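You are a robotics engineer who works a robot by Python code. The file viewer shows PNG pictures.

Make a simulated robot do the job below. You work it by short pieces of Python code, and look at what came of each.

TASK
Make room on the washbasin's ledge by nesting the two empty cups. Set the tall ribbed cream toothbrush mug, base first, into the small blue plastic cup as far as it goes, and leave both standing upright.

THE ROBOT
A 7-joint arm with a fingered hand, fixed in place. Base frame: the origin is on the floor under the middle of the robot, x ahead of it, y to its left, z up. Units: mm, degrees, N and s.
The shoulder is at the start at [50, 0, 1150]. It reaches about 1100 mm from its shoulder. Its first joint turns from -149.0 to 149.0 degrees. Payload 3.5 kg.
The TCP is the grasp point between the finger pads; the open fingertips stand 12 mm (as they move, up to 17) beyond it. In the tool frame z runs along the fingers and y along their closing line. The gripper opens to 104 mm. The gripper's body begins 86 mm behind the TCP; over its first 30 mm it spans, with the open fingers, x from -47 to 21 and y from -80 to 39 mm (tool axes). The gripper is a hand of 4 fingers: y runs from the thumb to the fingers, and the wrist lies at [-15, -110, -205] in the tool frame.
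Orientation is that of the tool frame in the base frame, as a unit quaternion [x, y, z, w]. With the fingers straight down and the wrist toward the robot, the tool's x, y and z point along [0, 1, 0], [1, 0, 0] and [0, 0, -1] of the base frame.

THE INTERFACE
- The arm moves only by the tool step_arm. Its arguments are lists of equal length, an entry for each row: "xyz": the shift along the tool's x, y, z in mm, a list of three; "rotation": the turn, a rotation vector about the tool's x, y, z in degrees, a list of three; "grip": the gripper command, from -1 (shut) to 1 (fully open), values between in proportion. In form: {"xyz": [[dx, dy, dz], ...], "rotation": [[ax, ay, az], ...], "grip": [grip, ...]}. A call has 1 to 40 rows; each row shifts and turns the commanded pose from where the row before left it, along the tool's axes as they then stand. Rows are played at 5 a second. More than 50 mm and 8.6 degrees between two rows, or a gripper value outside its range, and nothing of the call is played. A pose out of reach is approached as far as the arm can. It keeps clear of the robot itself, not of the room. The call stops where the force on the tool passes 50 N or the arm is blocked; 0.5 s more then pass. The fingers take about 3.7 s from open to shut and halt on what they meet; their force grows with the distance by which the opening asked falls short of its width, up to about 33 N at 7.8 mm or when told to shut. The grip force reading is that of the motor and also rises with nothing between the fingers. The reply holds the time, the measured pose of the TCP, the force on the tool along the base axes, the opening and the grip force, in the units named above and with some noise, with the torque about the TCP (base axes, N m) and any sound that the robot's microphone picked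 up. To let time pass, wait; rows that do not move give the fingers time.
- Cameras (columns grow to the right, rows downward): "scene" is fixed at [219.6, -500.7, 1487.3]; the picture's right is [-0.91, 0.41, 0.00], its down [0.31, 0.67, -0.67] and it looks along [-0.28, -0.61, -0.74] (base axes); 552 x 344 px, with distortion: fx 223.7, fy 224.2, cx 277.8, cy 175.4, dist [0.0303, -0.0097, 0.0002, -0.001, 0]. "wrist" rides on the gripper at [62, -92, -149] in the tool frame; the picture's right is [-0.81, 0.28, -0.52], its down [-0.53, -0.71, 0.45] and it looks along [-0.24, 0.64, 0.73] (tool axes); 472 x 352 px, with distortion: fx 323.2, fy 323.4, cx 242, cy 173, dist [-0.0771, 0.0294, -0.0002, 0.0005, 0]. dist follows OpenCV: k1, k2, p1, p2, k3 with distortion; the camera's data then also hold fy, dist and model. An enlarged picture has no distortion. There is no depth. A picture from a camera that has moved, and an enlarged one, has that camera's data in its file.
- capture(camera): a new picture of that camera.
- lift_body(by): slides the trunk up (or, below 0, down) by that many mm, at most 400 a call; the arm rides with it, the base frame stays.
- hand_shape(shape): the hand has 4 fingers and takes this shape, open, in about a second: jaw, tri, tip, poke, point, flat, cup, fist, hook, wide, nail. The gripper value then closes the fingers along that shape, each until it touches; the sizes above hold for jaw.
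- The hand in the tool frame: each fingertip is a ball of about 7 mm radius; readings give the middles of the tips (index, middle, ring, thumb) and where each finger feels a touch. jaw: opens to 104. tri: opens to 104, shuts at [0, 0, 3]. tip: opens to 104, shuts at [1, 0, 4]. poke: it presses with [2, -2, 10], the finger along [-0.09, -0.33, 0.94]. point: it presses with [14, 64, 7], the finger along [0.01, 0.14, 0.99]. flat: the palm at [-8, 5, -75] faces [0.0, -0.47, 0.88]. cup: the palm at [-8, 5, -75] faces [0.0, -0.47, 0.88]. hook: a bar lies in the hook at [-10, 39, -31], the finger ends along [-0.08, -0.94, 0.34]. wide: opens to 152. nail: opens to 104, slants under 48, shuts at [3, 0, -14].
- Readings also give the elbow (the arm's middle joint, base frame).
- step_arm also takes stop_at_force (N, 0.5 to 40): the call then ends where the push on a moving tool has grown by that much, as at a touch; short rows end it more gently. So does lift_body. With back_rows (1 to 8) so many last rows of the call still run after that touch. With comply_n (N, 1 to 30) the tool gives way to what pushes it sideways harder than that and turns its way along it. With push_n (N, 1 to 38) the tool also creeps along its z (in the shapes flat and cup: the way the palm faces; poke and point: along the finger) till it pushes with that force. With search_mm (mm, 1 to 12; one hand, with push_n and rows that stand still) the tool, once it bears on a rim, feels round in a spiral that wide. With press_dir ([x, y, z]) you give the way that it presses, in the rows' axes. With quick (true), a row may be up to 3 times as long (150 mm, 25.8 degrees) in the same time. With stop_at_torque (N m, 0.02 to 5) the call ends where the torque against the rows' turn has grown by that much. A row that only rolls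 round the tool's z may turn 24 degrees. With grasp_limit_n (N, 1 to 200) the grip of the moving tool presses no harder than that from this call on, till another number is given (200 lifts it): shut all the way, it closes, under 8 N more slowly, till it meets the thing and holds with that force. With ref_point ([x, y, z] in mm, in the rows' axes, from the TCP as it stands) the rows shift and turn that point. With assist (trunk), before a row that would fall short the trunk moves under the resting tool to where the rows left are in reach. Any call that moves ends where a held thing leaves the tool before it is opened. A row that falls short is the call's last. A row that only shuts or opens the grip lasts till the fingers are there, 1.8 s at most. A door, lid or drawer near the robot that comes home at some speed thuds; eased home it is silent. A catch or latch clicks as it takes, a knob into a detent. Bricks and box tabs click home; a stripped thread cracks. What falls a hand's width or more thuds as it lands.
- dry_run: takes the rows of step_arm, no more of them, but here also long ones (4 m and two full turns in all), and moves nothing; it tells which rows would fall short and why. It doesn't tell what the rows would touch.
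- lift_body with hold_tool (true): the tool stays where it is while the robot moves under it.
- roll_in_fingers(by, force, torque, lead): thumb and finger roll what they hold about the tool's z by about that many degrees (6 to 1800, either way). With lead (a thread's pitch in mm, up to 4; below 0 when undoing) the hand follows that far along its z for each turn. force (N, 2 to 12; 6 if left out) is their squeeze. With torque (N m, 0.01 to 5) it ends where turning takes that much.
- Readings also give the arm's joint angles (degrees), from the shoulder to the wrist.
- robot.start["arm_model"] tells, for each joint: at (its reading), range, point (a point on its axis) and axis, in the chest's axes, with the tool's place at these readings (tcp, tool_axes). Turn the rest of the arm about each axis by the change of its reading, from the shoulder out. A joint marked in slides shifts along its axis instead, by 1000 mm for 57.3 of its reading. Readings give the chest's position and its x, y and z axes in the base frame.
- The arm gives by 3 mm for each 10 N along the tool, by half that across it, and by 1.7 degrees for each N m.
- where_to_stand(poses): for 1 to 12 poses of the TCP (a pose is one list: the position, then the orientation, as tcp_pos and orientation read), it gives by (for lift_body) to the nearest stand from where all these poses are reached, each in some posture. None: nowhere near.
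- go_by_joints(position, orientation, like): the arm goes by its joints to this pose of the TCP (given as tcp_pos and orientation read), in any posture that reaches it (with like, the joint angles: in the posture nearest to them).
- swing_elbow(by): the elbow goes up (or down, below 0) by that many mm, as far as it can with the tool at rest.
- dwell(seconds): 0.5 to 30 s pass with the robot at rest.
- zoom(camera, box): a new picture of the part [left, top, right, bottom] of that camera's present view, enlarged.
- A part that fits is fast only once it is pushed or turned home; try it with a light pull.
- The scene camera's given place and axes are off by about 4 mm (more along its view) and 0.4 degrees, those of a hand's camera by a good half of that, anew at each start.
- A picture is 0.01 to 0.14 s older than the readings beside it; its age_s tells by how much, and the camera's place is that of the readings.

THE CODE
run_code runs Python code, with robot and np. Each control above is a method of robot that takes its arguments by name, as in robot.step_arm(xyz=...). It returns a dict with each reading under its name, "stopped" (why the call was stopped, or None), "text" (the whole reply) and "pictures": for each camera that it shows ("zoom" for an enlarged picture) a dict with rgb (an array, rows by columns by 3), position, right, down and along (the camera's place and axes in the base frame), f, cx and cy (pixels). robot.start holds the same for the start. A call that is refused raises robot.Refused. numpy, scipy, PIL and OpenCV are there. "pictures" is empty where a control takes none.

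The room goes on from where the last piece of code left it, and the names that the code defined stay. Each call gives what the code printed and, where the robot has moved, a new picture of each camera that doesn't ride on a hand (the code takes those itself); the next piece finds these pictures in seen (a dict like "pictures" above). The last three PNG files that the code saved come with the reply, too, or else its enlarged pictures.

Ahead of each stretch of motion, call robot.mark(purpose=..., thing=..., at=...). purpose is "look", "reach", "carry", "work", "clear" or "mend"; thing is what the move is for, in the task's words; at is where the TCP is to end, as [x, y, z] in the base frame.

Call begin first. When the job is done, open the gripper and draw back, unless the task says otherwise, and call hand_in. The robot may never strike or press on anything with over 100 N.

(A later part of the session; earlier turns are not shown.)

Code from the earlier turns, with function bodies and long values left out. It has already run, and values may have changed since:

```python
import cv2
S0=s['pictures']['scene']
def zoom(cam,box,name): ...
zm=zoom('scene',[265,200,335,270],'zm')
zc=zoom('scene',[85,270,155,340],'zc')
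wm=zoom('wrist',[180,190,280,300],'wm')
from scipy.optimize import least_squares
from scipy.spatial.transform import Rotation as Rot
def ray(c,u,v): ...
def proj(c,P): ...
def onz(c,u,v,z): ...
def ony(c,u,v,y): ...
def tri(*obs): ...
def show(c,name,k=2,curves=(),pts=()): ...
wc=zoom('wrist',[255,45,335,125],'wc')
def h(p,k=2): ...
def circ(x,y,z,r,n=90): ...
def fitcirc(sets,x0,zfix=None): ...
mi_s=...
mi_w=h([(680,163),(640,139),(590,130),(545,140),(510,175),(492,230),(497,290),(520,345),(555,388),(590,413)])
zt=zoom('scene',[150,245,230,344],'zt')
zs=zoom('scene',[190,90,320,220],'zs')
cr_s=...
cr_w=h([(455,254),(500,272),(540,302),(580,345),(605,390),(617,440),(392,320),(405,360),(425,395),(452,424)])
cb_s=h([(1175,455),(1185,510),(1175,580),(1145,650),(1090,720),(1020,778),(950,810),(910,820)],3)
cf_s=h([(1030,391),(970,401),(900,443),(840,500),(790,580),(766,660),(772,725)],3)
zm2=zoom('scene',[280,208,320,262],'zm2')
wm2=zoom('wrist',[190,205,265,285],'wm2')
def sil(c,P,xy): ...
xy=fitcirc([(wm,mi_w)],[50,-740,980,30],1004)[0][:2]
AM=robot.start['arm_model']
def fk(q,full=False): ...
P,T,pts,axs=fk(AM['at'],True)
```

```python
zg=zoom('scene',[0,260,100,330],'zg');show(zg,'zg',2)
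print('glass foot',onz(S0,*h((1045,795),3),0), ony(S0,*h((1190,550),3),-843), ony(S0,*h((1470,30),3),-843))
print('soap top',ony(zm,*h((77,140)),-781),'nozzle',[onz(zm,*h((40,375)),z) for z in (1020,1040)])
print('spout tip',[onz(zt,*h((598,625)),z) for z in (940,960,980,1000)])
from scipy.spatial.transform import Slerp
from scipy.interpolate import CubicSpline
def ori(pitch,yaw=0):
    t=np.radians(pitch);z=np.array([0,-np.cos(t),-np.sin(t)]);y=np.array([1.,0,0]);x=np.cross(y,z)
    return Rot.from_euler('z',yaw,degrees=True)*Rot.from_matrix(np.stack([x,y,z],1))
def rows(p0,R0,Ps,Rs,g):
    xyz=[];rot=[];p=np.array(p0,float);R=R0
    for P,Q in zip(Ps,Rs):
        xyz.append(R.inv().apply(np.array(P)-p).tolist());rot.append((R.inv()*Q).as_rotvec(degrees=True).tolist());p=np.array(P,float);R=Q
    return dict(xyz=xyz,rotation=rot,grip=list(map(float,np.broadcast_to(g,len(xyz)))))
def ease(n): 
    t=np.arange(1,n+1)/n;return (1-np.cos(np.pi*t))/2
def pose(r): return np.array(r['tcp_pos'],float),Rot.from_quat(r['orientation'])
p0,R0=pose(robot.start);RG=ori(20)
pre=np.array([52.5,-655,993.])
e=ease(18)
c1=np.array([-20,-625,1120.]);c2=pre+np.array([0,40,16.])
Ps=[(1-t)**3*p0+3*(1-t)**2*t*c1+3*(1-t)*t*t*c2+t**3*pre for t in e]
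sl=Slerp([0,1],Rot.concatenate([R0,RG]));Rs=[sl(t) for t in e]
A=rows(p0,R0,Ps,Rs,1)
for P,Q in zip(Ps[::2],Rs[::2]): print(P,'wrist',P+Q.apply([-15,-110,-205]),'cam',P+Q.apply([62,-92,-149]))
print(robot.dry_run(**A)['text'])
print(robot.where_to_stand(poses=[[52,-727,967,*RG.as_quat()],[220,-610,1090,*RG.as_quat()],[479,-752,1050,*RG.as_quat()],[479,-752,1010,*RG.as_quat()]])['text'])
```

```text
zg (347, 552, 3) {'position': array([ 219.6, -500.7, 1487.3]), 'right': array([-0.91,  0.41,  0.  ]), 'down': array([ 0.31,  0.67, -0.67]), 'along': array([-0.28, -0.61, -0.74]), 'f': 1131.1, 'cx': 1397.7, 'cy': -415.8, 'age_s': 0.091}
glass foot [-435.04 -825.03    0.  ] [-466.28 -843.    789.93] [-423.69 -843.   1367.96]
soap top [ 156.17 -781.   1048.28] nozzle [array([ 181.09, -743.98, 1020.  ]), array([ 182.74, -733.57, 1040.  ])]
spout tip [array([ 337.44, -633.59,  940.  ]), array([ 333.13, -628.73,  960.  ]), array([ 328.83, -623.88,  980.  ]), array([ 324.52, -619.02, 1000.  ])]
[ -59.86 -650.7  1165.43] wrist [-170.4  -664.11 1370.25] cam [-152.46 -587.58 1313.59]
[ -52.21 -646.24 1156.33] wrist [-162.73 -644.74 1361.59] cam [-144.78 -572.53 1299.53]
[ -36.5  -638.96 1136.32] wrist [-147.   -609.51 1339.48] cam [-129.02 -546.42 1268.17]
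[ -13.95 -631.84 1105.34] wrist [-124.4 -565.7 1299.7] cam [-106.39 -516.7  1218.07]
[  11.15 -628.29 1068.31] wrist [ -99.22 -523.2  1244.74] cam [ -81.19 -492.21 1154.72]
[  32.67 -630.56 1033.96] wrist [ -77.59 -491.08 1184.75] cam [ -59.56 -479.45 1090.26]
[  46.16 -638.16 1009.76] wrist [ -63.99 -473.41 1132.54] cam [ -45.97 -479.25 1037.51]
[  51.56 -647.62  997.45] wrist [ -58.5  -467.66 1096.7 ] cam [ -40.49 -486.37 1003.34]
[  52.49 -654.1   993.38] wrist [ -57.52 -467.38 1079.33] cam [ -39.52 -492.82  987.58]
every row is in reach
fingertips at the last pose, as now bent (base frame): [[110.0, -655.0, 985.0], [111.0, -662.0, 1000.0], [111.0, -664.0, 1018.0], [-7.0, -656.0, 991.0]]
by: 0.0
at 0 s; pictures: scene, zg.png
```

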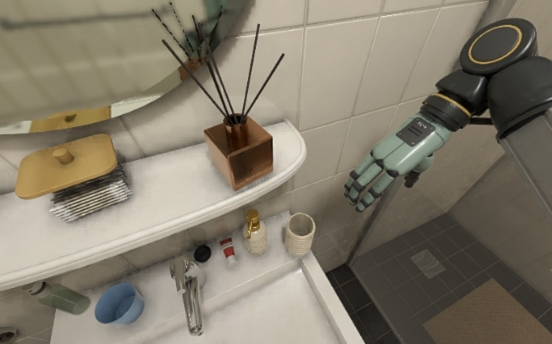

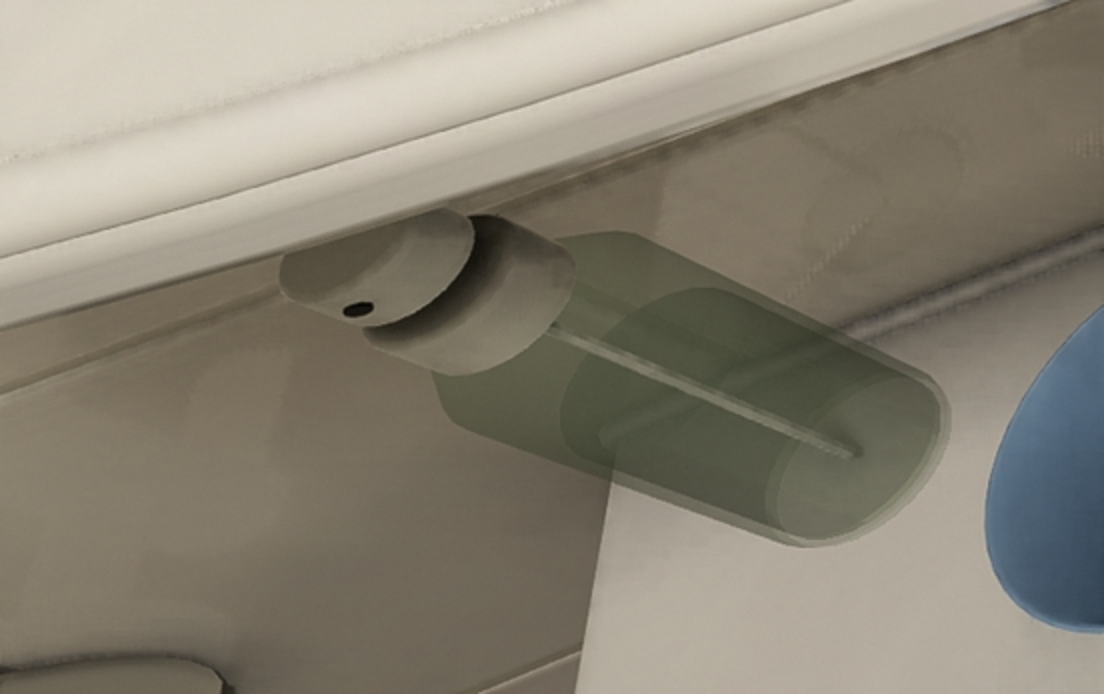

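```python
robot.mark(purpose='reach',thing='tall ribbed cream toothbrush mug',at=[52.5,-727,967])
r=robot.step_arm(**A);print(r['text'])
W1=robot.capture(camera='wrist')['pictures']['wrist'];r1=r
show(W1,'w1',3,curves=[circ(52.5,-734,1004,34),circ(52.5,-734,885,31),circ(479,-759,950,38),circ(479,-759,885,30)])
```

```text
time_s: 4.8
tcp_pos: [52.5, -654.4, 991.8]
orientation: [0.58, 0.579, -0.407, 0.404]
contact_force: [0.2, -0.6, -0.8]
torque: [0.0, -0.02, 0.01]
opening: 103.7
gripper_force: 0.0
shape: jaw
fingertips: [[5.4, 58.2, 3.0], [-11.5, 58.1, 4.3], [-28.2, 58.7, -0.7], [-0.4, -59.1, 2.1]]
joint angles: [102.8, 81.0, 1.7, 3.2, 76.4, -50.5, -166.1]
elbow: [-35.4, -370.5, 1090.1]
joints allow a turn about the tool's z of: [70.0, -60.0]
trunk travel left (down, up): [-635.0, 75.0]
chest position: [-0.7, 0.4, 1152.0]
chest axes: [[1.0, 0.0, 0.001], [0.0, 1.0, -0.0004], [-0.001, 0.0004, 1.0]]
at 5 s; pictures: scene, w1.png
```

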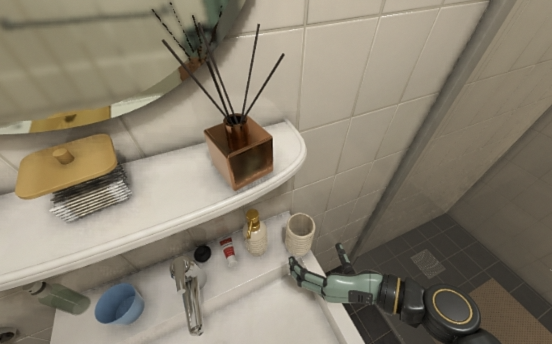

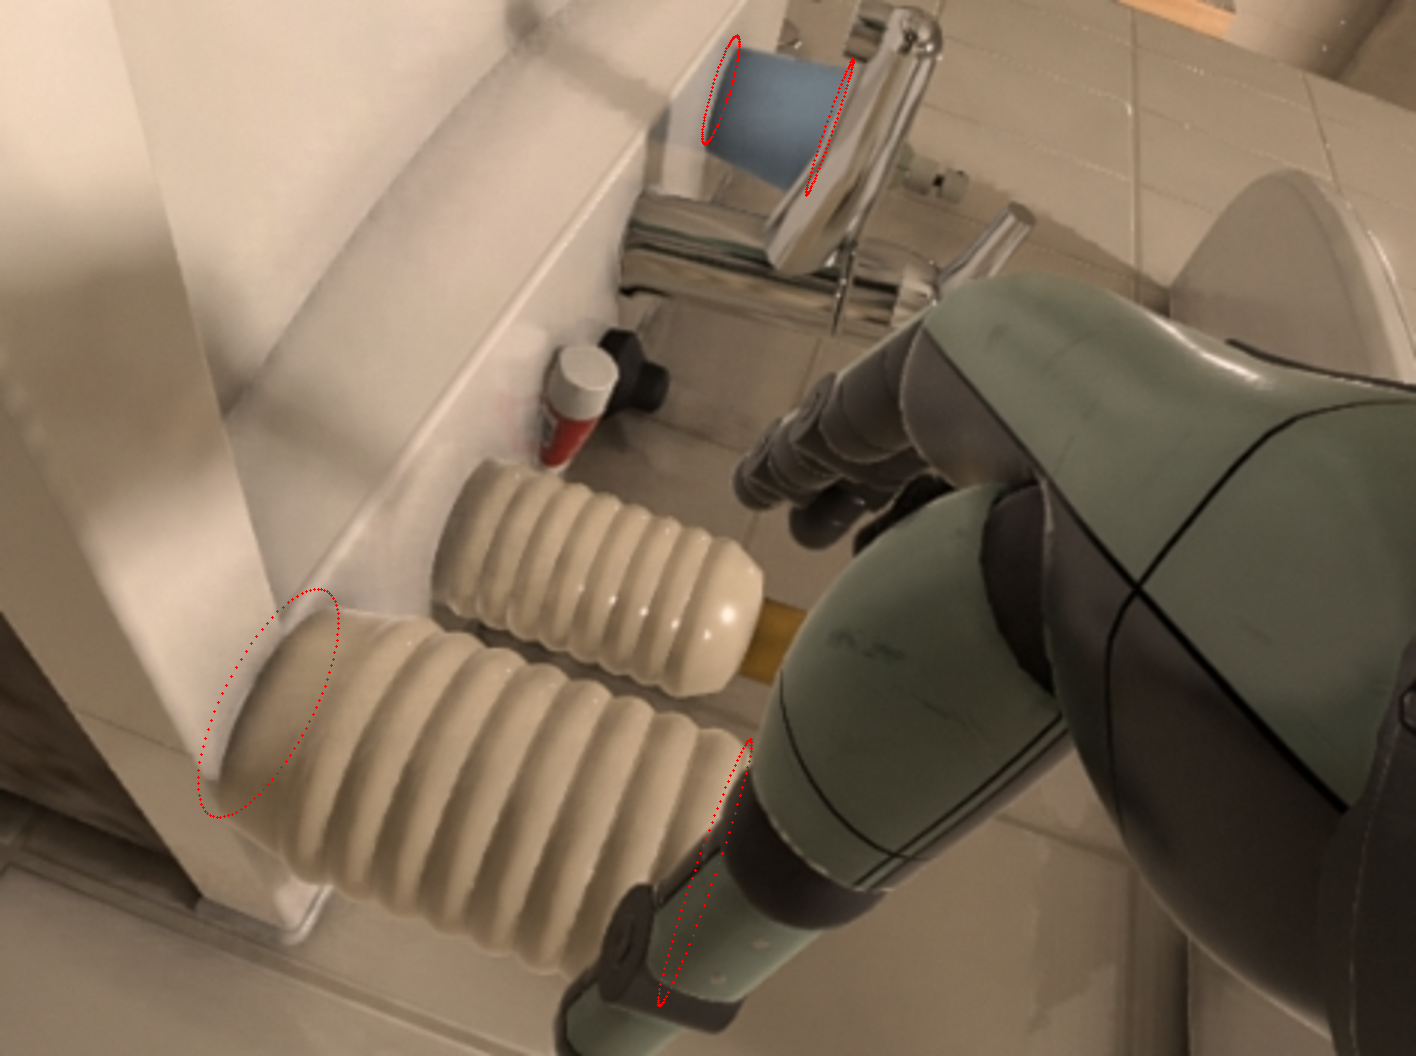

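```python
w1m=zoom('wrist',[60,190,250,340],'w1m');show(w1m,'w1m',3)
w1c=zoom('wrist',[220,0,350,90],'w1c');show(w1c,'w1c',3)
z1=zoom('scene',[270,205,370,295],'z1')
p,R=pose(r1)
show(z1,'z1',3,curves=[p+R.apply(np.array(r1['fingertips']))])
```

```text
w1m (351, 472, 3) {'position': array([ -39.8, -492.7,  984.4]), 'right': array([0.28, 0.21, 0.94]), 'down': array([-0.71, -0.61,  0.35]), 'along': array([ 0.64, -0.77, -0.02]), 'f': 724.8, 'cx': 439.0, 'cy': -38.3, 'age_s': 0.106}
w1c (351, 472, 3) {'position': array([ -39.8, -492.7,  984.4]), 'right': array([0.28, 0.21, 0.94]), 'down': array([-0.71, -0.61,  0.35]), 'along': array([ 0.64, -0.77, -0.02]), 'f': 1144.0, 'cx': 79.5, 'cy': 637.2, 'age_s': 0.106}
z1 (347, 552, 3) {'position': array([ 219.6, -500.7, 1487.3]), 'right': array([-0.91,  0.41,  0.  ]), 'down': array([ 0.31,  0.67, -0.67]), 'along': array([-0.28, -0.61, -0.74]), 'f': 871.6, 'cx': 112.1, 'cy': -114.7, 'age_s': 0.101}
at 5 s; pictures: w1m.png, w1c.png, z1.png
```

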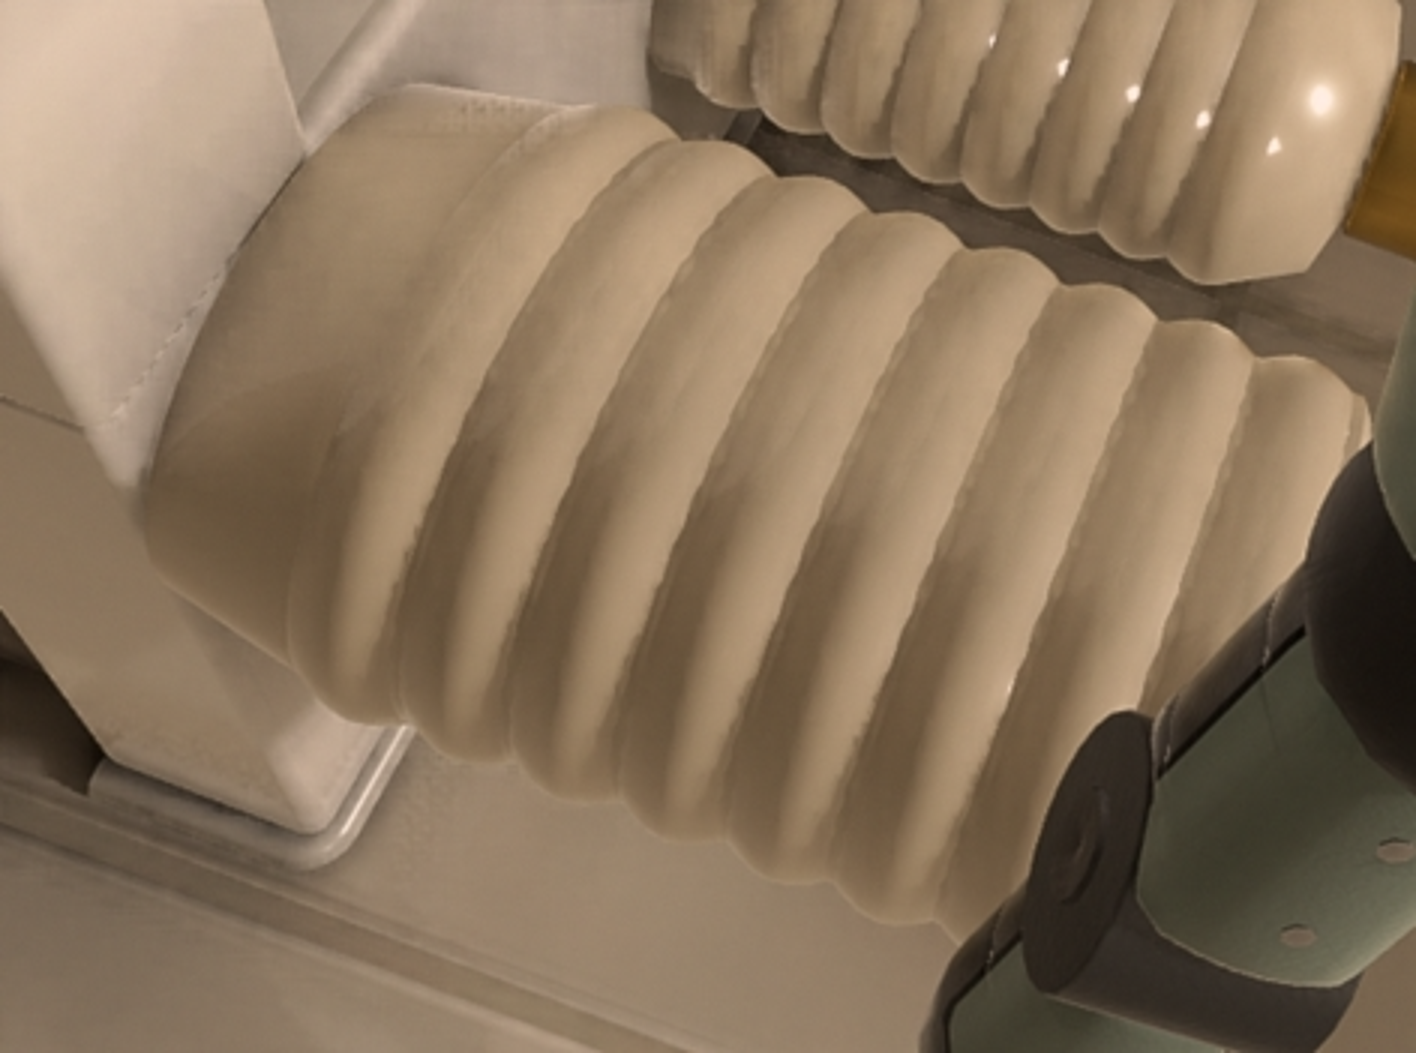

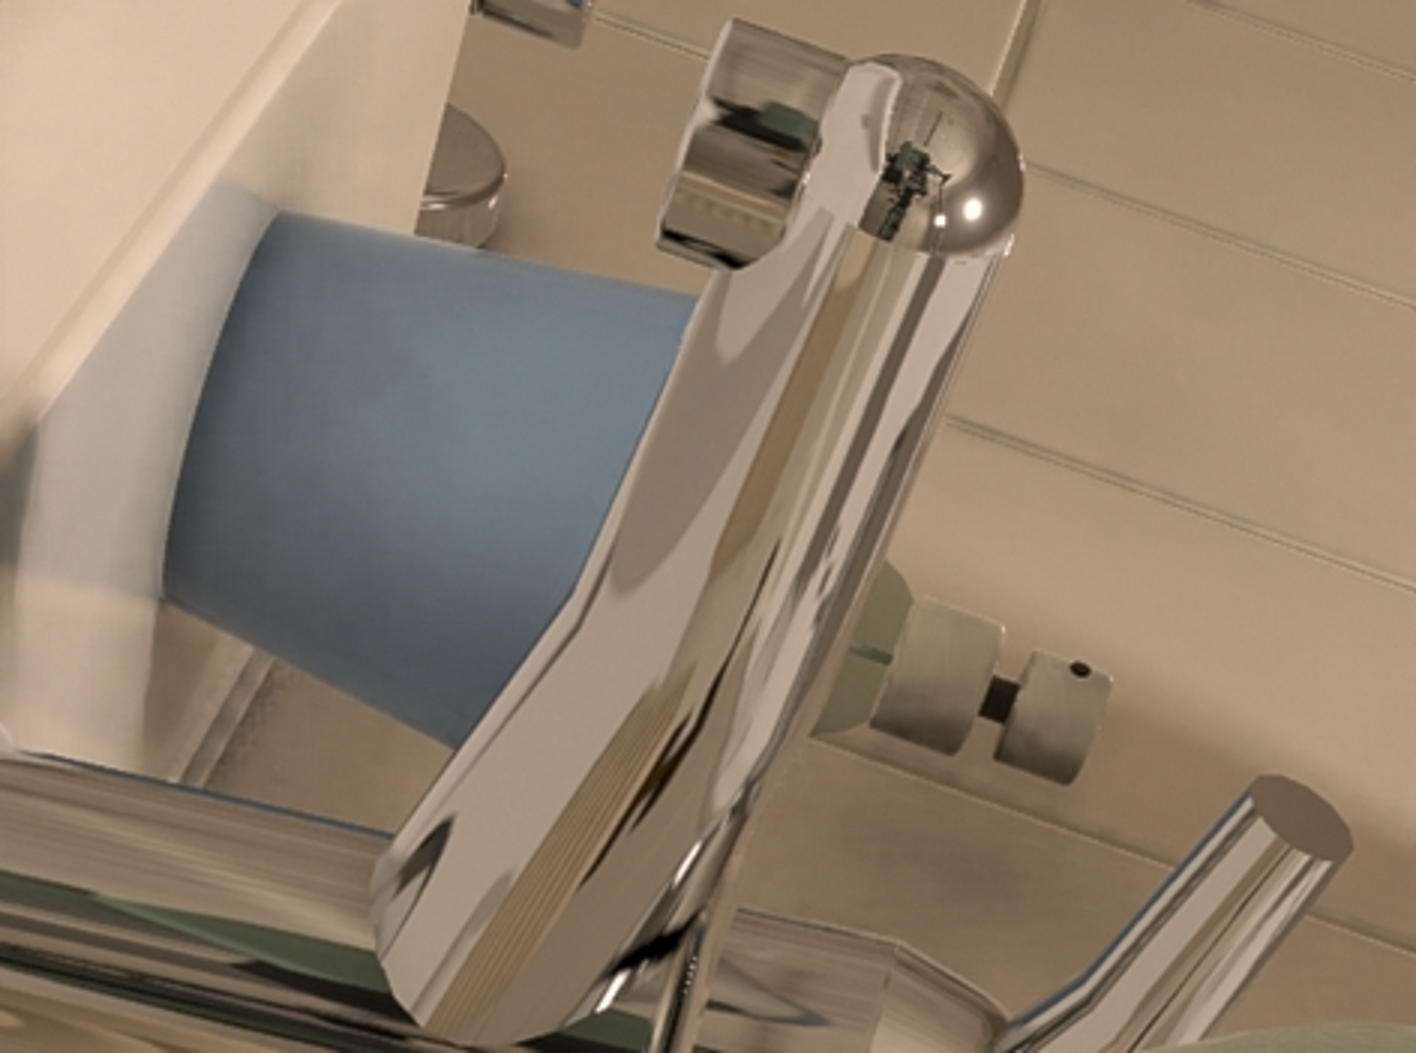

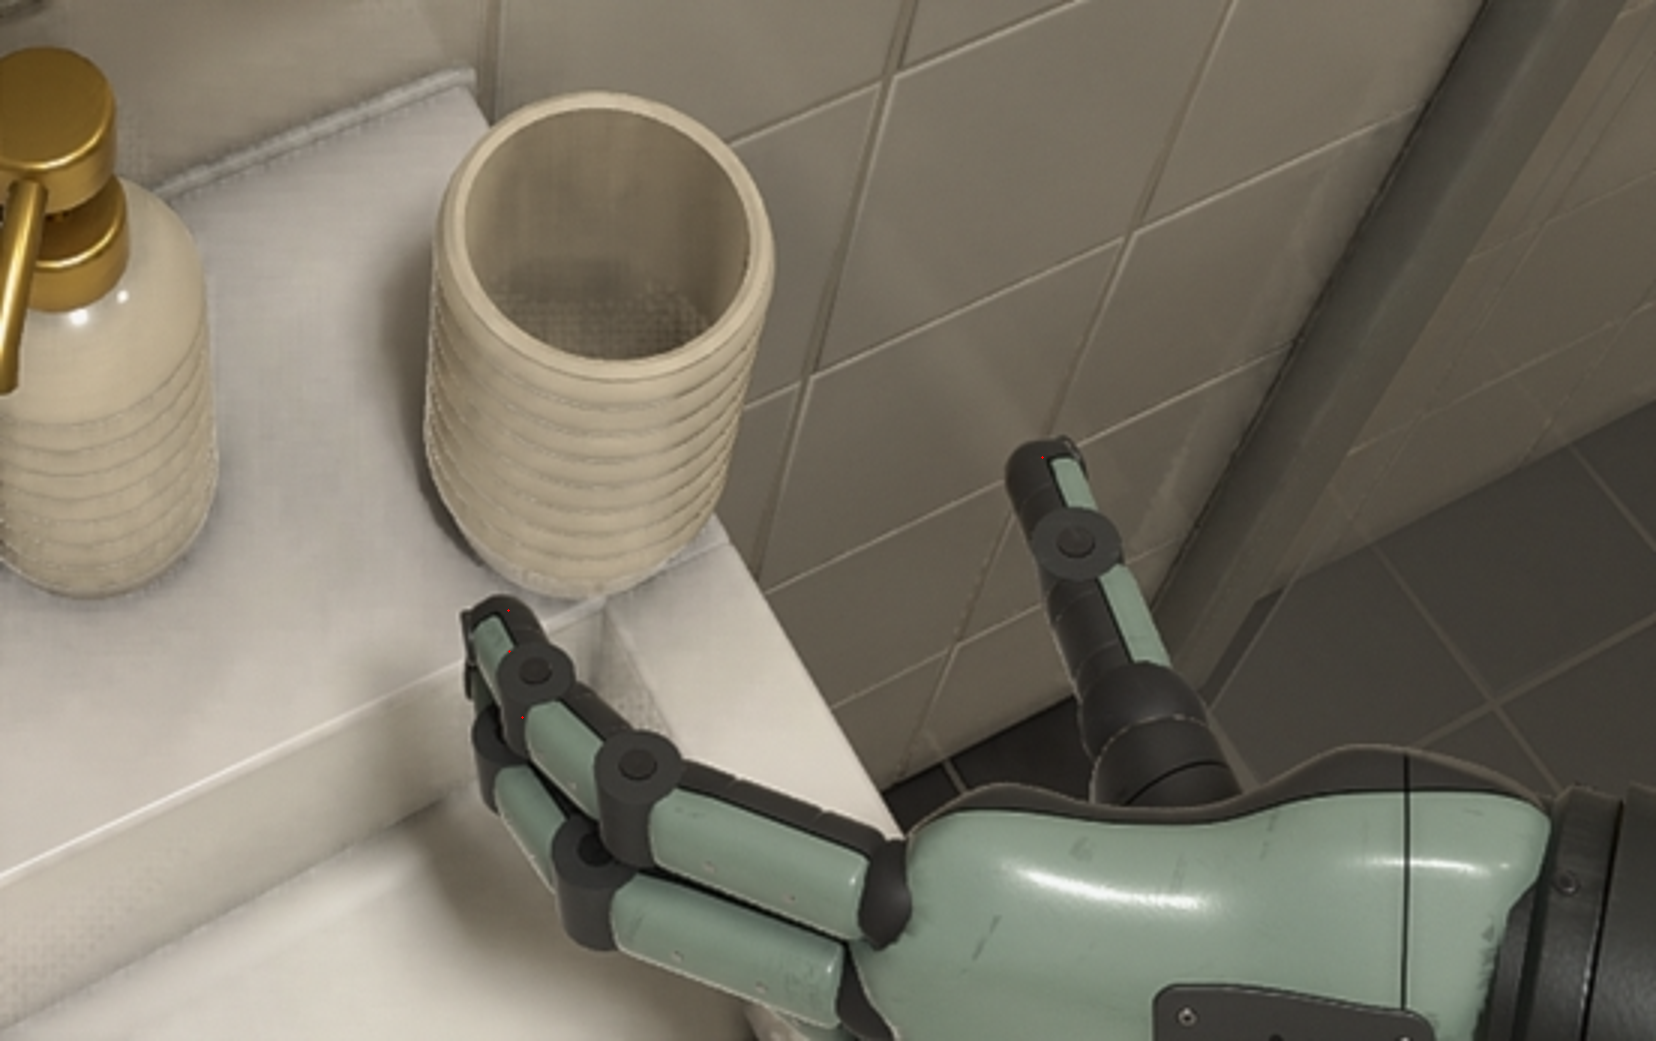

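```python
def rays(c,P):
    K=np.array([[c['f'],0,c['cx']],[0,c.get('fy',c['f']),c['cy']],[0,0,1]])
    q=cv2.undistortPoints(np.array(P,float).reshape(-1,1,2),K,np.array(c.get('dist',np.zeros(5)),float))[:,0]
    d=np.c_[q,np.ones(len(q))];return d/np.linalg.norm(d,axis=1)[:,None]
OBS=[]
def add(kind,key,c,view,P): OBS.append((kind,key,c,view,rays(c,P)))
add('circ',('mx','my','mtop','mri'),zm,'S',mi_s);add('circ',('mx','my','mtop','mri'),wm,'W0',mi_w)
add('cyl',('mx','my','mr'),zm2,'S',h([(557,400),(551,500),(545,600),(1110,470),(1087,570),(1060,670)],3))
add('cyl',('mx','my','mr'),wm2,'W0',h([(700,160),(600,233),(500,308),(860,894),(780,930)],3))
add('cyl',('mx','my','mr'),w1m,'W1',h([(735,144),(830,179),(925,214),(1020,250),(1120,286),(1215,322),(455,757),(565,797),(670,836),(780,880),(885,921)],3))
add('circ',('mx','my','zl','mrb'),w1m,'W1',h([(400,88),(350,115),(300,165),(245,240),(195,335),(160,440),(146,520)],3))
add('circ',('cx','cy','ctop','cr'),zc,'S',cr_s);add('circ',('cx','cy','ctop','cr'),wc,'W0',cr_w)
add('circ',('cx','cy','zl','crb'),zc,'S',cb_s);add('circ',('cx','cy','zl','crb'),w1c,'W1',h([(277,215),(245,262),(212,350),(185,450),(167,540),(163,590)],3))
add('cone',('cx','cy','zl','crb','ctop','cr'),w1c,'W1',h([(320,219),(450,246),(680,292),(200,616),(300,669),(440,742)],3))
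add('pt','ic',zm,'S',[(279,282)]);add('pt','ic',wm,'W0',[(129,175)]);add('pt','ic',w1m,'W1',h([(303,150)],3))
add('pt','lv',zt,'S',h([(490,327)]));add('pt','lv',wc,'W0',h([(384,241)]));add('pt','lv',w1c,'W1',h([(1301,818)],3))
add('pt','nz',zg,'S',h([(358,309)]));add('pt','nz',w1c,'W1',h([(1080,669)],3))
add('pt','sp',zt,'S',h([(594,585)]));add('pt','sp',w1c,'W1',h([(905,175)],3))
V0=dict(mx=52,my=-734,mtop=1004,mri=29.6,mr=36,zl=885,mrb=28,cx=479,cy=-759,ctop=950,cr=38,crb=30,ic=[59,-705,885],lv=[328,-685,1044],nz=[578,-800,1020],sp=[330,-640,980])
def solve():
    views=sorted({o[3] for o in OBS if o[3]!='S'})
    V=dict(V0);V['S']=np.zeros(6);V['W']=np.zeros(6)
    for v in views:V[v]=np.zeros(6)
    ks=list(V);sz=[np.size(V[k]) for k in ks];ix=np.cumsum([0]+sz)
    def un(x):return {k:(x[ix[i]] if sz[i]==1 else x[ix[i]:ix[i+1]]) for i,k in enumerate(ks)}
    def res(x):
        v=un(x);out=[v['S']/[3,3,5,.3,.3,.3],v['W']/[1.7,1.7,2.5,.18,.18,.18]]+[v[k]/[.4,.4,.4,.06,.06,.06] for k in views]
        for kind,key,c,view,d in OBS:
            e=v['S'] if view=='S' else v['W']+v[view]
            M=np.stack([c['right'],c['down'],c['along']],1);o=c['position']+M@e[:3];D=Rot.from_rotvec(e[3:],degrees=True).apply(d)@M.T
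            if kind=='circ':
                x0,y0,z0,r0=[v[k] for k in key];q=o+D*((z0-o[2])/D[:,2])[:,None];n=q[:,:2]-[x0,y0];L=np.linalg.norm(n,axis=1);n/=L[:,None]
                sc=np.abs(D[:,2])/np.hypot(D[:,2],(D[:,:2]*n).sum(1));out.append((L-r0)*sc/.4)
            elif kind in('cyl','cone'):
                a=np.array([v[key[0]],v[key[1]]]);t=(D[:,:2]@(a-o[:2]))/(D[:,:2]**2).sum(1);q=o+D*t[:,None];L=np.linalg.norm(q[:,:2]-a,axis=1)
                r0=v[key[2]] if kind=='cyl' else v[key[3]]+(v[key[5]]-v[key[3]])*(q[:,2]-v[key[2]])/(v[key[4]]-v[key[2]])
                out.append((L-r0)/.4)
            else: out.append(np.cross(v[key]-o,D[0])/(2 if key=='sp' else 1.0 if key=='ic' else .4))
        return np.concatenate(out)
    r=least_squares(res,np.concatenate([np.ravel(V[k]) for k in ks]).astype(float))
    sd=un(np.sqrt(np.diag(np.linalg.pinv(r.jac.T@r.jac))));v=un(r.x)
    for k in ks:print(k,np.round(v[k],2),'+-',np.round(sd[k],2))
    print('rms',np.sqrt(np.mean(r.fun**2)));return v
v=solve()
def ik(P,R,q0,chest=np.array([-1,0,1152.])):
    def res(q):
        p,T=fk(q);return np.r_[p+chest-P,5*(Rot.from_matrix(T)*R.inv()).as_rotvec(degrees=True),.001*(q-q0)]
    return least_squares(res,np.array(q0,float)).x
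q=r1['joint angles']
for P in [(52,-727,967),(52,-727,1000),(110,-670,1050),(220,-590,1095),(325,-585,1095),(430,-620,1085),(479,-752,1055),(479,-752,1005)]:
    q=ik(np.array(P),RG,q);print(P,q)
```

```text
mx 50.97 +- 1.8
my -736.07 +- 0.91
mtop 1005.6 +- 1.09
mri 29.76 +- 0.17
mr 35.71 +- 0.19
zl 889.2 +- 1.21
mrb 29.31 +- 0.66
cx 475.24 +- 2.93
cy -762.43 +- 1.06
ctop 954.4 +- 1.11
cr 37.71 +- 0.23
crb 29.57 +- 0.27
ic [  57.55 -706.6   888.29] +- [1.93 1.25 1.55]
lv [ 326.52 -687.18 1045.47] +- [2.26 0.91 0.86]
nz [ 575.72 -807.01 1037.03] +- [3.46 1.22 1.03]
sp [ 327.02 -637.53  979.79] +- [3.03 1.88 2.2 ]
S [-1.38 -0.95  1.03  0.34  0.12  0.05] +- [1.88 1.56 2.88 0.14 0.15 0.09]
W [ 0.85  0.18 -1.3  -0.07 -0.06  0.08] +- [1.05 1.38 1.86 0.1  0.1  0.1 ]
W0 [ 0.04 -0.01  0.07 -0.01 -0.01 -0.  ] +- [0.39 0.38 0.39 0.05 0.06 0.06]
W1 [ 0.01  0.02 -0.1  -0.    0.    0.01] +- [0.39 0.39 0.39 0.05 0.06 0.06]
rms 0.4069778213005868
(52, -727, 967) [ 101.44   79.83    3.81    5.31   77.84  -49.12 -167.44]
(52, -727, 1000) [ 101.45   83.19    3.67    5.17   75.05  -49.91 -163.14]
(110, -670, 1050) [  96.07   88.16    1.7     3.2    69.75  -46.29 -154.61]
(220, -590, 1095) [  81.71   94.16   -0.53    0.97   55.77  -36.15 -136.55]
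(325, -585, 1095) [  67.61   93.96    0.13    1.63   38.94  -25.55 -118.24]
(430, -620, 1085) [ 58.14  92.24   2.39   3.89  20.46 -19.28 -98.85]
(479, -752, 1055) [  60.62   89.11    6.35    7.85   31.31  -17.54 -110.25]
(479, -752, 1005) [  60.61   84.7     6.43    7.93   40.46  -13.96 -119.75]
at 5 s; pictures: none, as the robot has not moved
```

```python
G=np.array([51.3,-729,968.])
def line(p,R,P,Q,n,g):
    e=ease(n);sl=Slerp([0,1],Rot.concatenate([R,Q]))
    return rows(p,R,[np.array(p)+(np.array(P)-p)*t for t in e],[sl(t) for t in e],g)
r=robot.step_arm(**line(pre,RG,G,RG,8,1));print(r['text'])
W2=robot.capture(camera='wrist')['pictures']['wrist'];r2=r
show(W2,'w2',2,curves=[circ(51,-736,1005.6,33),circ(51,-736,889,29.3)])
z2=zoom('scene',[265,200,345,275],'z2');show(z2,'z2',2)
```

```text
time_s: 6.7
tcp_pos: [49.4, -728.2, 965.9]
orientation: [0.581, 0.579, -0.406, 0.402]
contact_force: [0.2, 0.4, 0.1]
torque: [-0.04, 0.02, 0.02]
opening: 103.7
gripper_force: 0.2
shape: jaw
fingertips: [[5.4, 58.2, 3.0], [-11.5, 58.1, 4.3], [-28.2, 58.7, -0.7], [-0.4, -59.1, 2.1]]
joint angles: [101.3, 79.7, 3.9, 5.3, 77.5, -48.8, -167.4]
elbow: [-38.4, -444.8, 1072.0]
joints allow a turn about the tool's z of: [70.0, -60.0]
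trunk travel left (down, up): [-635.0, 75.0]
chest position: [-0.7, 0.3, 1152.0]
chest axes: [[1.0, 0.0, 0.001], [0.0, 1.0, -0.0003], [-0.001, 0.0003, 1.0]]
z2 (347, 552, 3) {'position': array([ 219.6, -500.7, 1487.3]), 'right': array([-0.91,  0.41,  0.  ]), 'down': array([ 0.31,  0.67, -0.67]), 'along': array([-0.28, -0.61, -0.74]), 'f': 1044.2, 'cx': 149.1, 'cy': -114.5, 'age_s': 0.091}
at 7 s; pictures: scene, w2.png, z2.png
```

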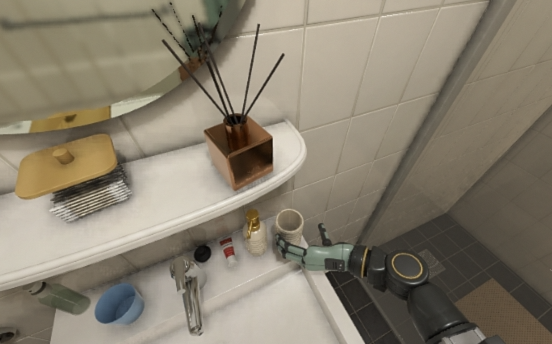

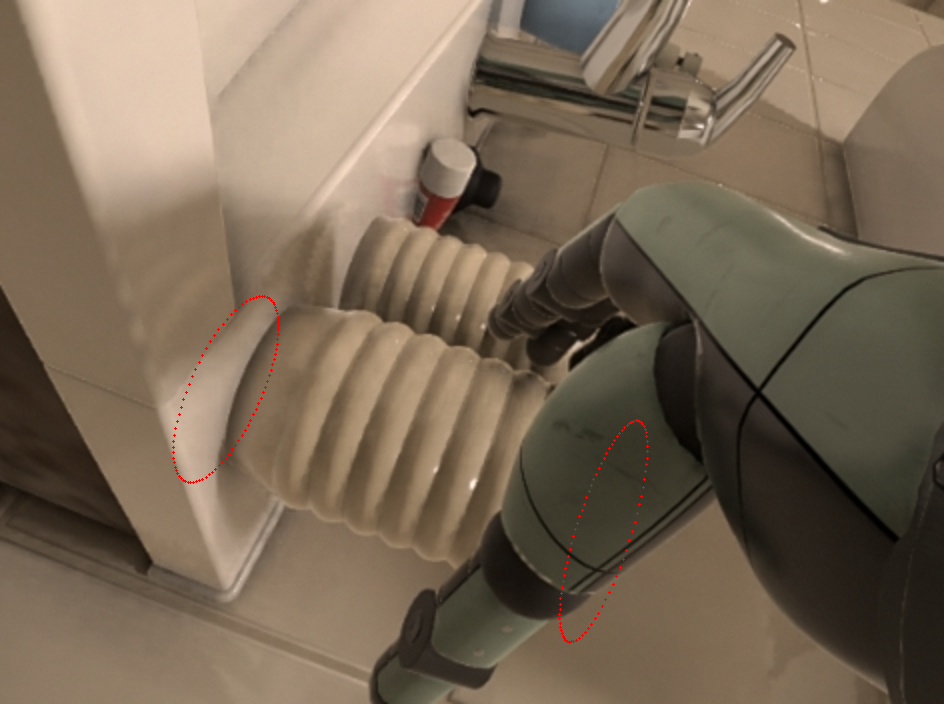

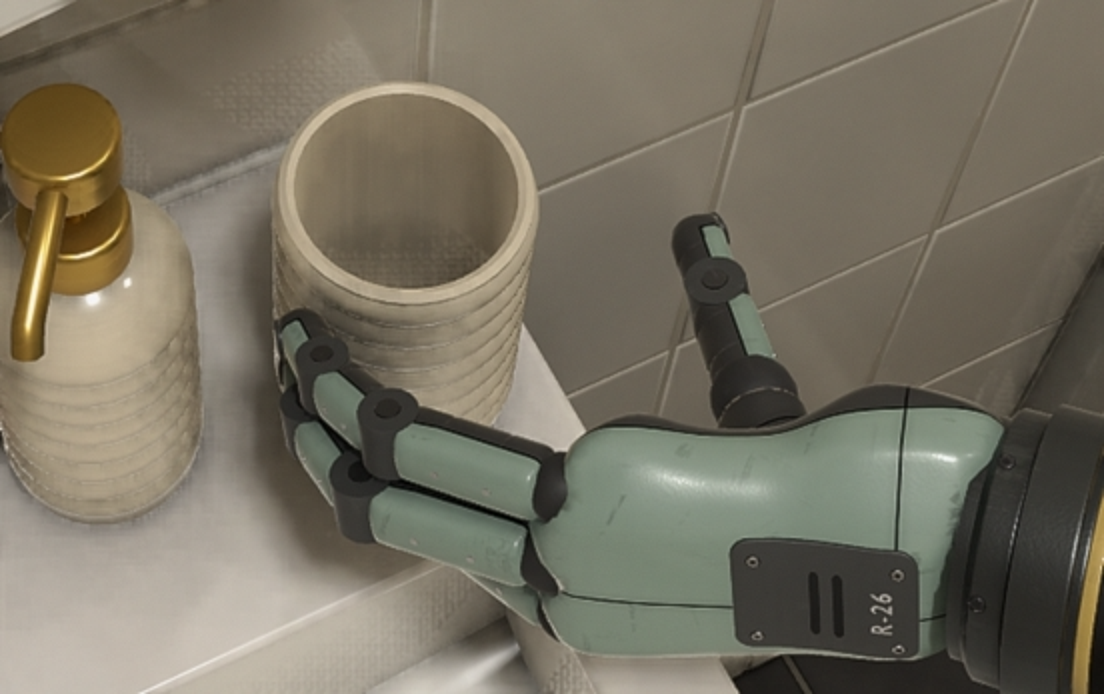

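```python
z2b=zoom('scene',[268,200,312,262],'z2b');show(z2b,'z2b',3)
w2m=zoom('wrist',[90,135,290,300],'w2m');show(w2m,'w2m',3)
print(fitcirc([(z2,h([(294,190),(310,140),(350,107),(405,95),(465,110),(505,148),(518,195),(500,250),(460,280),(410,288),(350,272),(308,235)]))],[60,-750,1004,30],1004))
```

```text
z2b (347, 552, 3) {'position': array([ 219.6, -500.7, 1487.3]), 'right': array([-0.91,  0.41,  0.  ]), 'down': array([ 0.31,  0.67, -0.67]), 'along': array([-0.28, -0.61, -0.74]), 'f': 1259.6, 'cx': 207.4, 'cy': -138.1, 'age_s': 0.091}
w2m (351, 472, 3) {'position': array([ -41.4, -566.8,  959.9]), 'right': array([0.28, 0.2 , 0.94]), 'down': array([-0.71, -0.61,  0.34]), 'along': array([ 0.64, -0.77, -0.02]), 'f': 670.7, 'cx': 347.6, 'cy': 80.1, 'age_s': 0.096}
(array([  72.68, -754.62, 1001.56,   29.55]), np.float64(0.24264311550876438))
at 7 s; pictures: z2b.png, w2m.png
```

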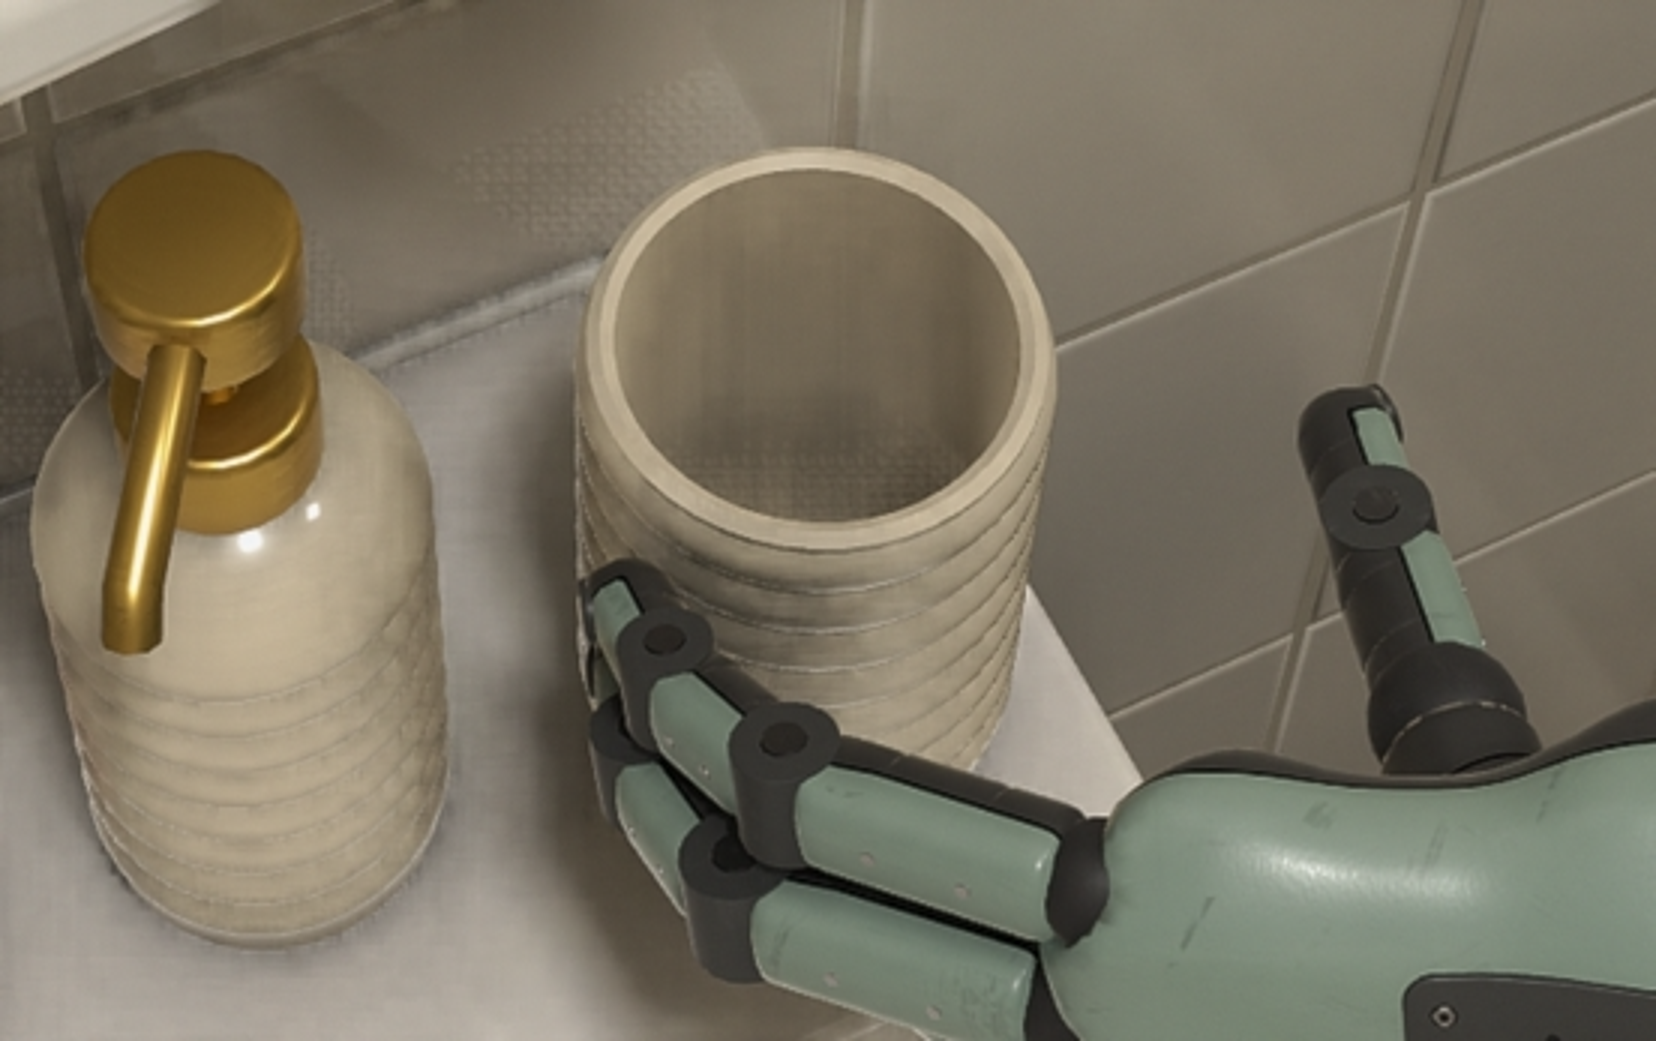

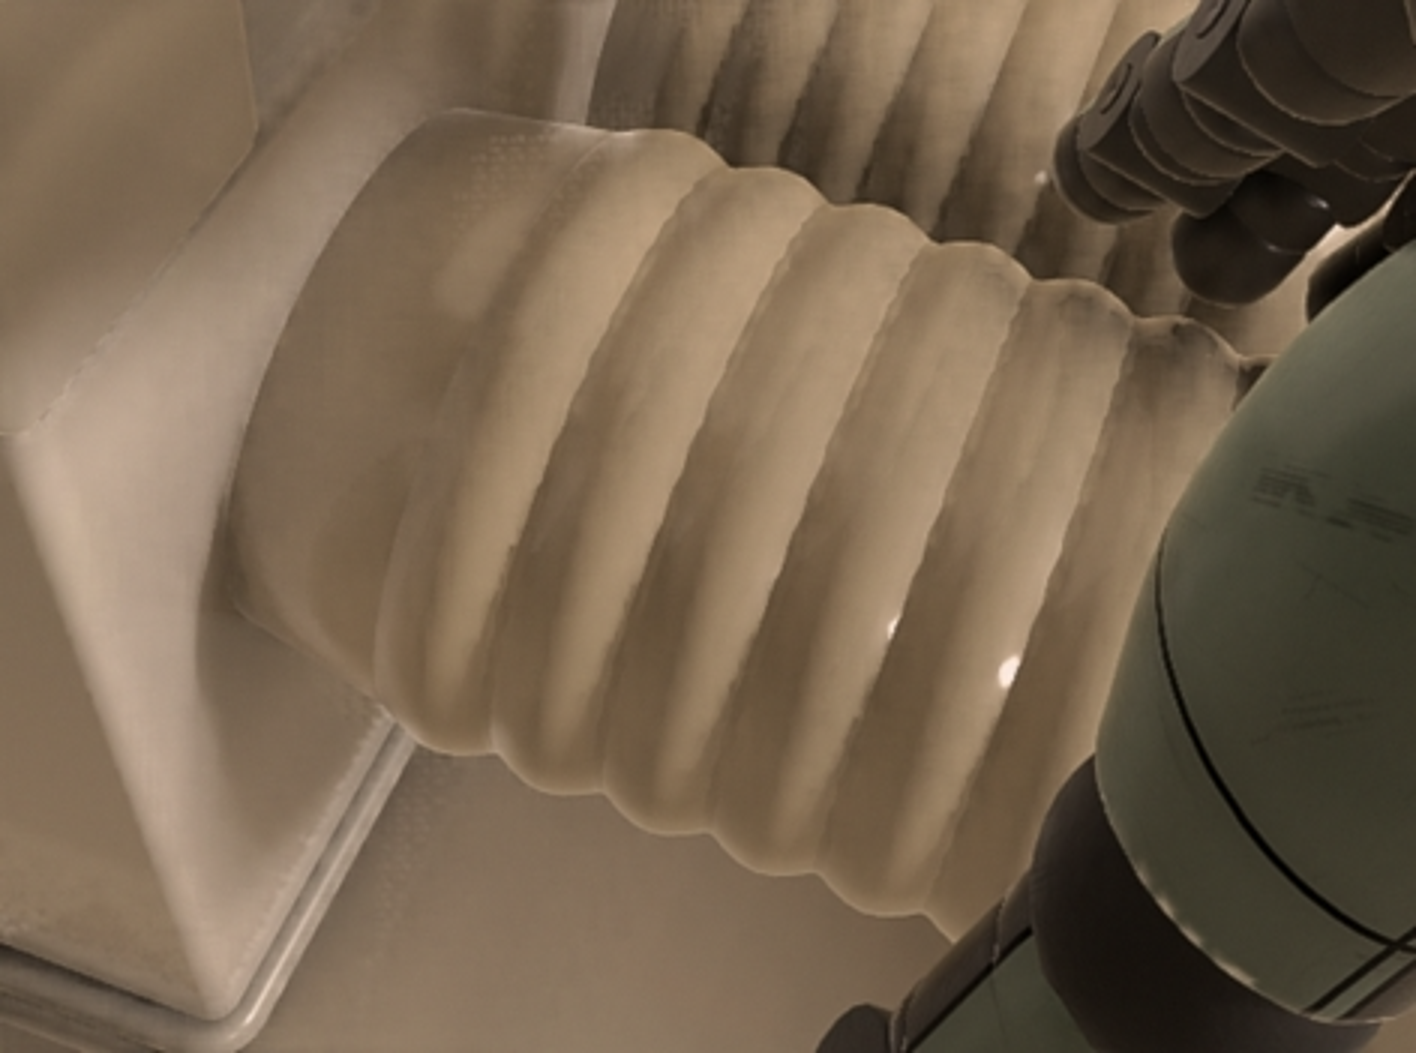

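```python
V0.update(nx=71,ny=-758,sx=156,sy=-782,sr=31,stop=1048,str_=12)
add('circ',('nx','ny','mtop','mri'),z2b,'S',h([(614,340),(632,270),(690,205),(750,177),(810,168),(890,182),(960,228),(1005,290),(1020,355),(1000,430),(940,492),(830,522),(730,500),(650,437)],3))
add('cyl',('nx','ny','mr'),w2m,'W2',h([(685,133),(785,171),(885,208),(985,245),(1090,283),(1190,321),(445,750),(548,791),(655,831),(762,871),(870,912)],3))
add('circ',('nx','ny','zl','mrb'),w2m,'W2',h([(440,113),(400,142),(350,200),(300,285),(262,380),(238,470),(230,560)],3))
add('cyl',('sx','sy','sr'),z2b,'S',h([(32,545),(57,660),(78,745),(435,500),(443,620),(449,740)],3))
add('cyl',('sx','sy','sr'),w1m,'W1',h([(795,131),(865,156),(935,182),(1002,207),(1070,232),(1140,258)],3))
add('cyl',('sx','sy','sr'),W1,'W1',h([(580,483),(638,505),(698,527)],3))
v=solve()
M=np.array([v['nx'],v['ny']]);Sd=np.array([v['sx'],v['sy']])
tips=np.array(r2['fingertips'])
for yaw in (0,10,15,20):
    Q=ori(20,yaw);P=np.r_[M,968]+Rot.from_euler('z',yaw,degrees=True).apply([0,7,0])
    T=P+Q.apply(tips)
    print(yaw,P,ik(P,Q,r2['joint angles']),'gap to soap',np.linalg.norm(T[:,:2]-Sd,axis=1)-v['sr']-7)
T=G+RG.apply(tips);print('now gap to mug',np.linalg.norm(T[:,:2]-M,axis=1)-v['mr']-7)
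```

```text
mx 50.51 +- 1.77
my -736.19 +- 0.86
mtop 1006.38 +- 1.03
mri 29.76 +- 0.15
mr 35.73 +- 0.19
zl 889.71 +- 1.11
mrb 29.43 +- 0.52
cx 475.09 +- 2.79
cy -762.59 +- 0.99
ctop 954.98 +- 1.04
cr 37.73 +- 0.21
crb 29.6 +- 0.26
ic [  57.07 -706.78  888.8 ] +- [1.9  1.21 1.5 ]
lv [ 326.45 -687.23 1046.08] +- [2.19 0.88 0.81]
nz [ 575.61 -807.1  1037.72] +- [3.27 1.14 0.94]
sp [ 326.91 -637.54  980.29] +- [2.98 1.87 2.18]
nx 70.79 +- 1.77
ny -759.24 +- 0.87
sx 155.51 +- 1.87
sy -781.79 +- 0.9
sr 29.79 +- 0.17
stop -56723.41 +- 0.0
str_ 109258.9 +- 0.0
S [-1.63 -1.47 -0.09  0.39  0.17  0.02] +- [1.83 1.51 2.74 0.14 0.13 0.09]
W [ 1.05 -0.01 -2.17 -0.08 -0.04  0.03] +- [1.02 1.37 1.77 0.09 0.1  0.09]
W0 [ 0.04  0.04  0.03 -0.01 -0.01 -0.  ] +- [0.39 0.38 0.39 0.05 0.06 0.06]
W1 [ 0.13  0.38  0.06 -0.04  0.02  0.01] +- [0.34 0.34 0.36 0.05 0.05 0.06]
W2 [-0.12 -0.42 -0.14  0.04 -0.01 -0.  ] +- [0.34 0.33 0.37 0.06 0.06 0.06]
rms 0.42902623882262275
0 [  70.79 -752.24  968.  ] [  99.09   80.3     4.46    5.86   77.38  -46.96 -166.14] gap to soap [  2.2   -2.52  -3.62 109.63]
10 [  69.57 -752.35  968.  ] [ 101.79   80.74    5.24    6.64   77.07  -59.27 -169.1 ] gap to soap [ 11.16   5.05   3.88 108.  ]
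15 [  68.98 -752.48  968.  ] [ 102.87   80.97    5.69    7.09   76.71  -65.16 -170.39] gap to soap [ 16.04   9.54   8.38 106.78]
20 [  68.39 -752.67  968.  ] [ 103.75   81.21    6.17    7.57   76.26  -70.87 -171.61] gap to soap [ 21.05  14.3   13.17 105.31]
now gap to mug [ 5.8   1.84  1.87 40.74]
at 7 s; pictures: none, as the robot has not moved
```

```python
for k in('stop','str_'):V0.pop(k)
RG2=ori(20,10);G2=np.array([69.8,-752.8,969.])
A=line(G,RG,G2,RG2,7,1-0.25*ease(7))
print(robot.dry_run(**A)['text'])
robot.mark(purpose='reach',thing='tall ribbed cream toothbrush mug',at=G2.tolist())
r=robot.step_arm(**A,stop_at_force=4);print(r['text'])
W3=robot.capture(camera='wrist')['pictures']['wrist'];r3=r
show(W3,'w3',2,curves=[circ(*M,1006,33),circ(*M,889.7,29.4)])
z3=zoom('scene',[265,200,345,275],'z3');show(z3,'z3',2)
```

```text
every row is in reach
fingertips at the last pose, as now bent (base frame): [[127.0, -743.0, 961.0], [129.0, -750.0, 976.0], [129.0, -752.0, 993.0], [12.0, -765.0, 967.0]]
time_s: 8.8
tcp_pos: [69.8, -752.8, 967.7]
orientation: [0.528, 0.627, -0.369, 0.438]
contact_force: [-0.1, -0.4, -0.7]
torque: [-0.01, 0.02, 0.02]
opening: 89.7
gripper_force: 0.1
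shape: jaw
fingertips: [[5.7, 53.1, 3.7], [-10.8, 52.7, 4.0], [-27.2, 53.8, 0.4], [0.1, -53.0, 3.0]]
joint angles: [101.5, 80.5, 5.2, 6.6, 77.0, -58.8, -169.2]
elbow: [-48.3, -490.8, 1066.9]
joints allow a turn about the tool's z of: [90.0, -10.0]
trunk travel left (down, up): [-635.0, 75.0]
chest position: [-0.7, 0.2, 1152.0]
chest axes: [[1.0, 0.0, 0.001], [0.0, 1.0, -0.0003], [-0.001, 0.0003, 1.0]]
z3 (347, 552, 3) {'position': array([ 219.6, -500.7, 1487.3]), 'right': array([-0.91,  0.41,  0.  ]), 'down': array([ 0.31,  0.67, -0.67]), 'along': array([-0.28, -0.61, -0.74]), 'f': 1044.2, 'cx': 149.1, 'cy': -114.5, 'age_s': 0.088}
at 9 s; pictures: scene, w3.png, z3.png
```

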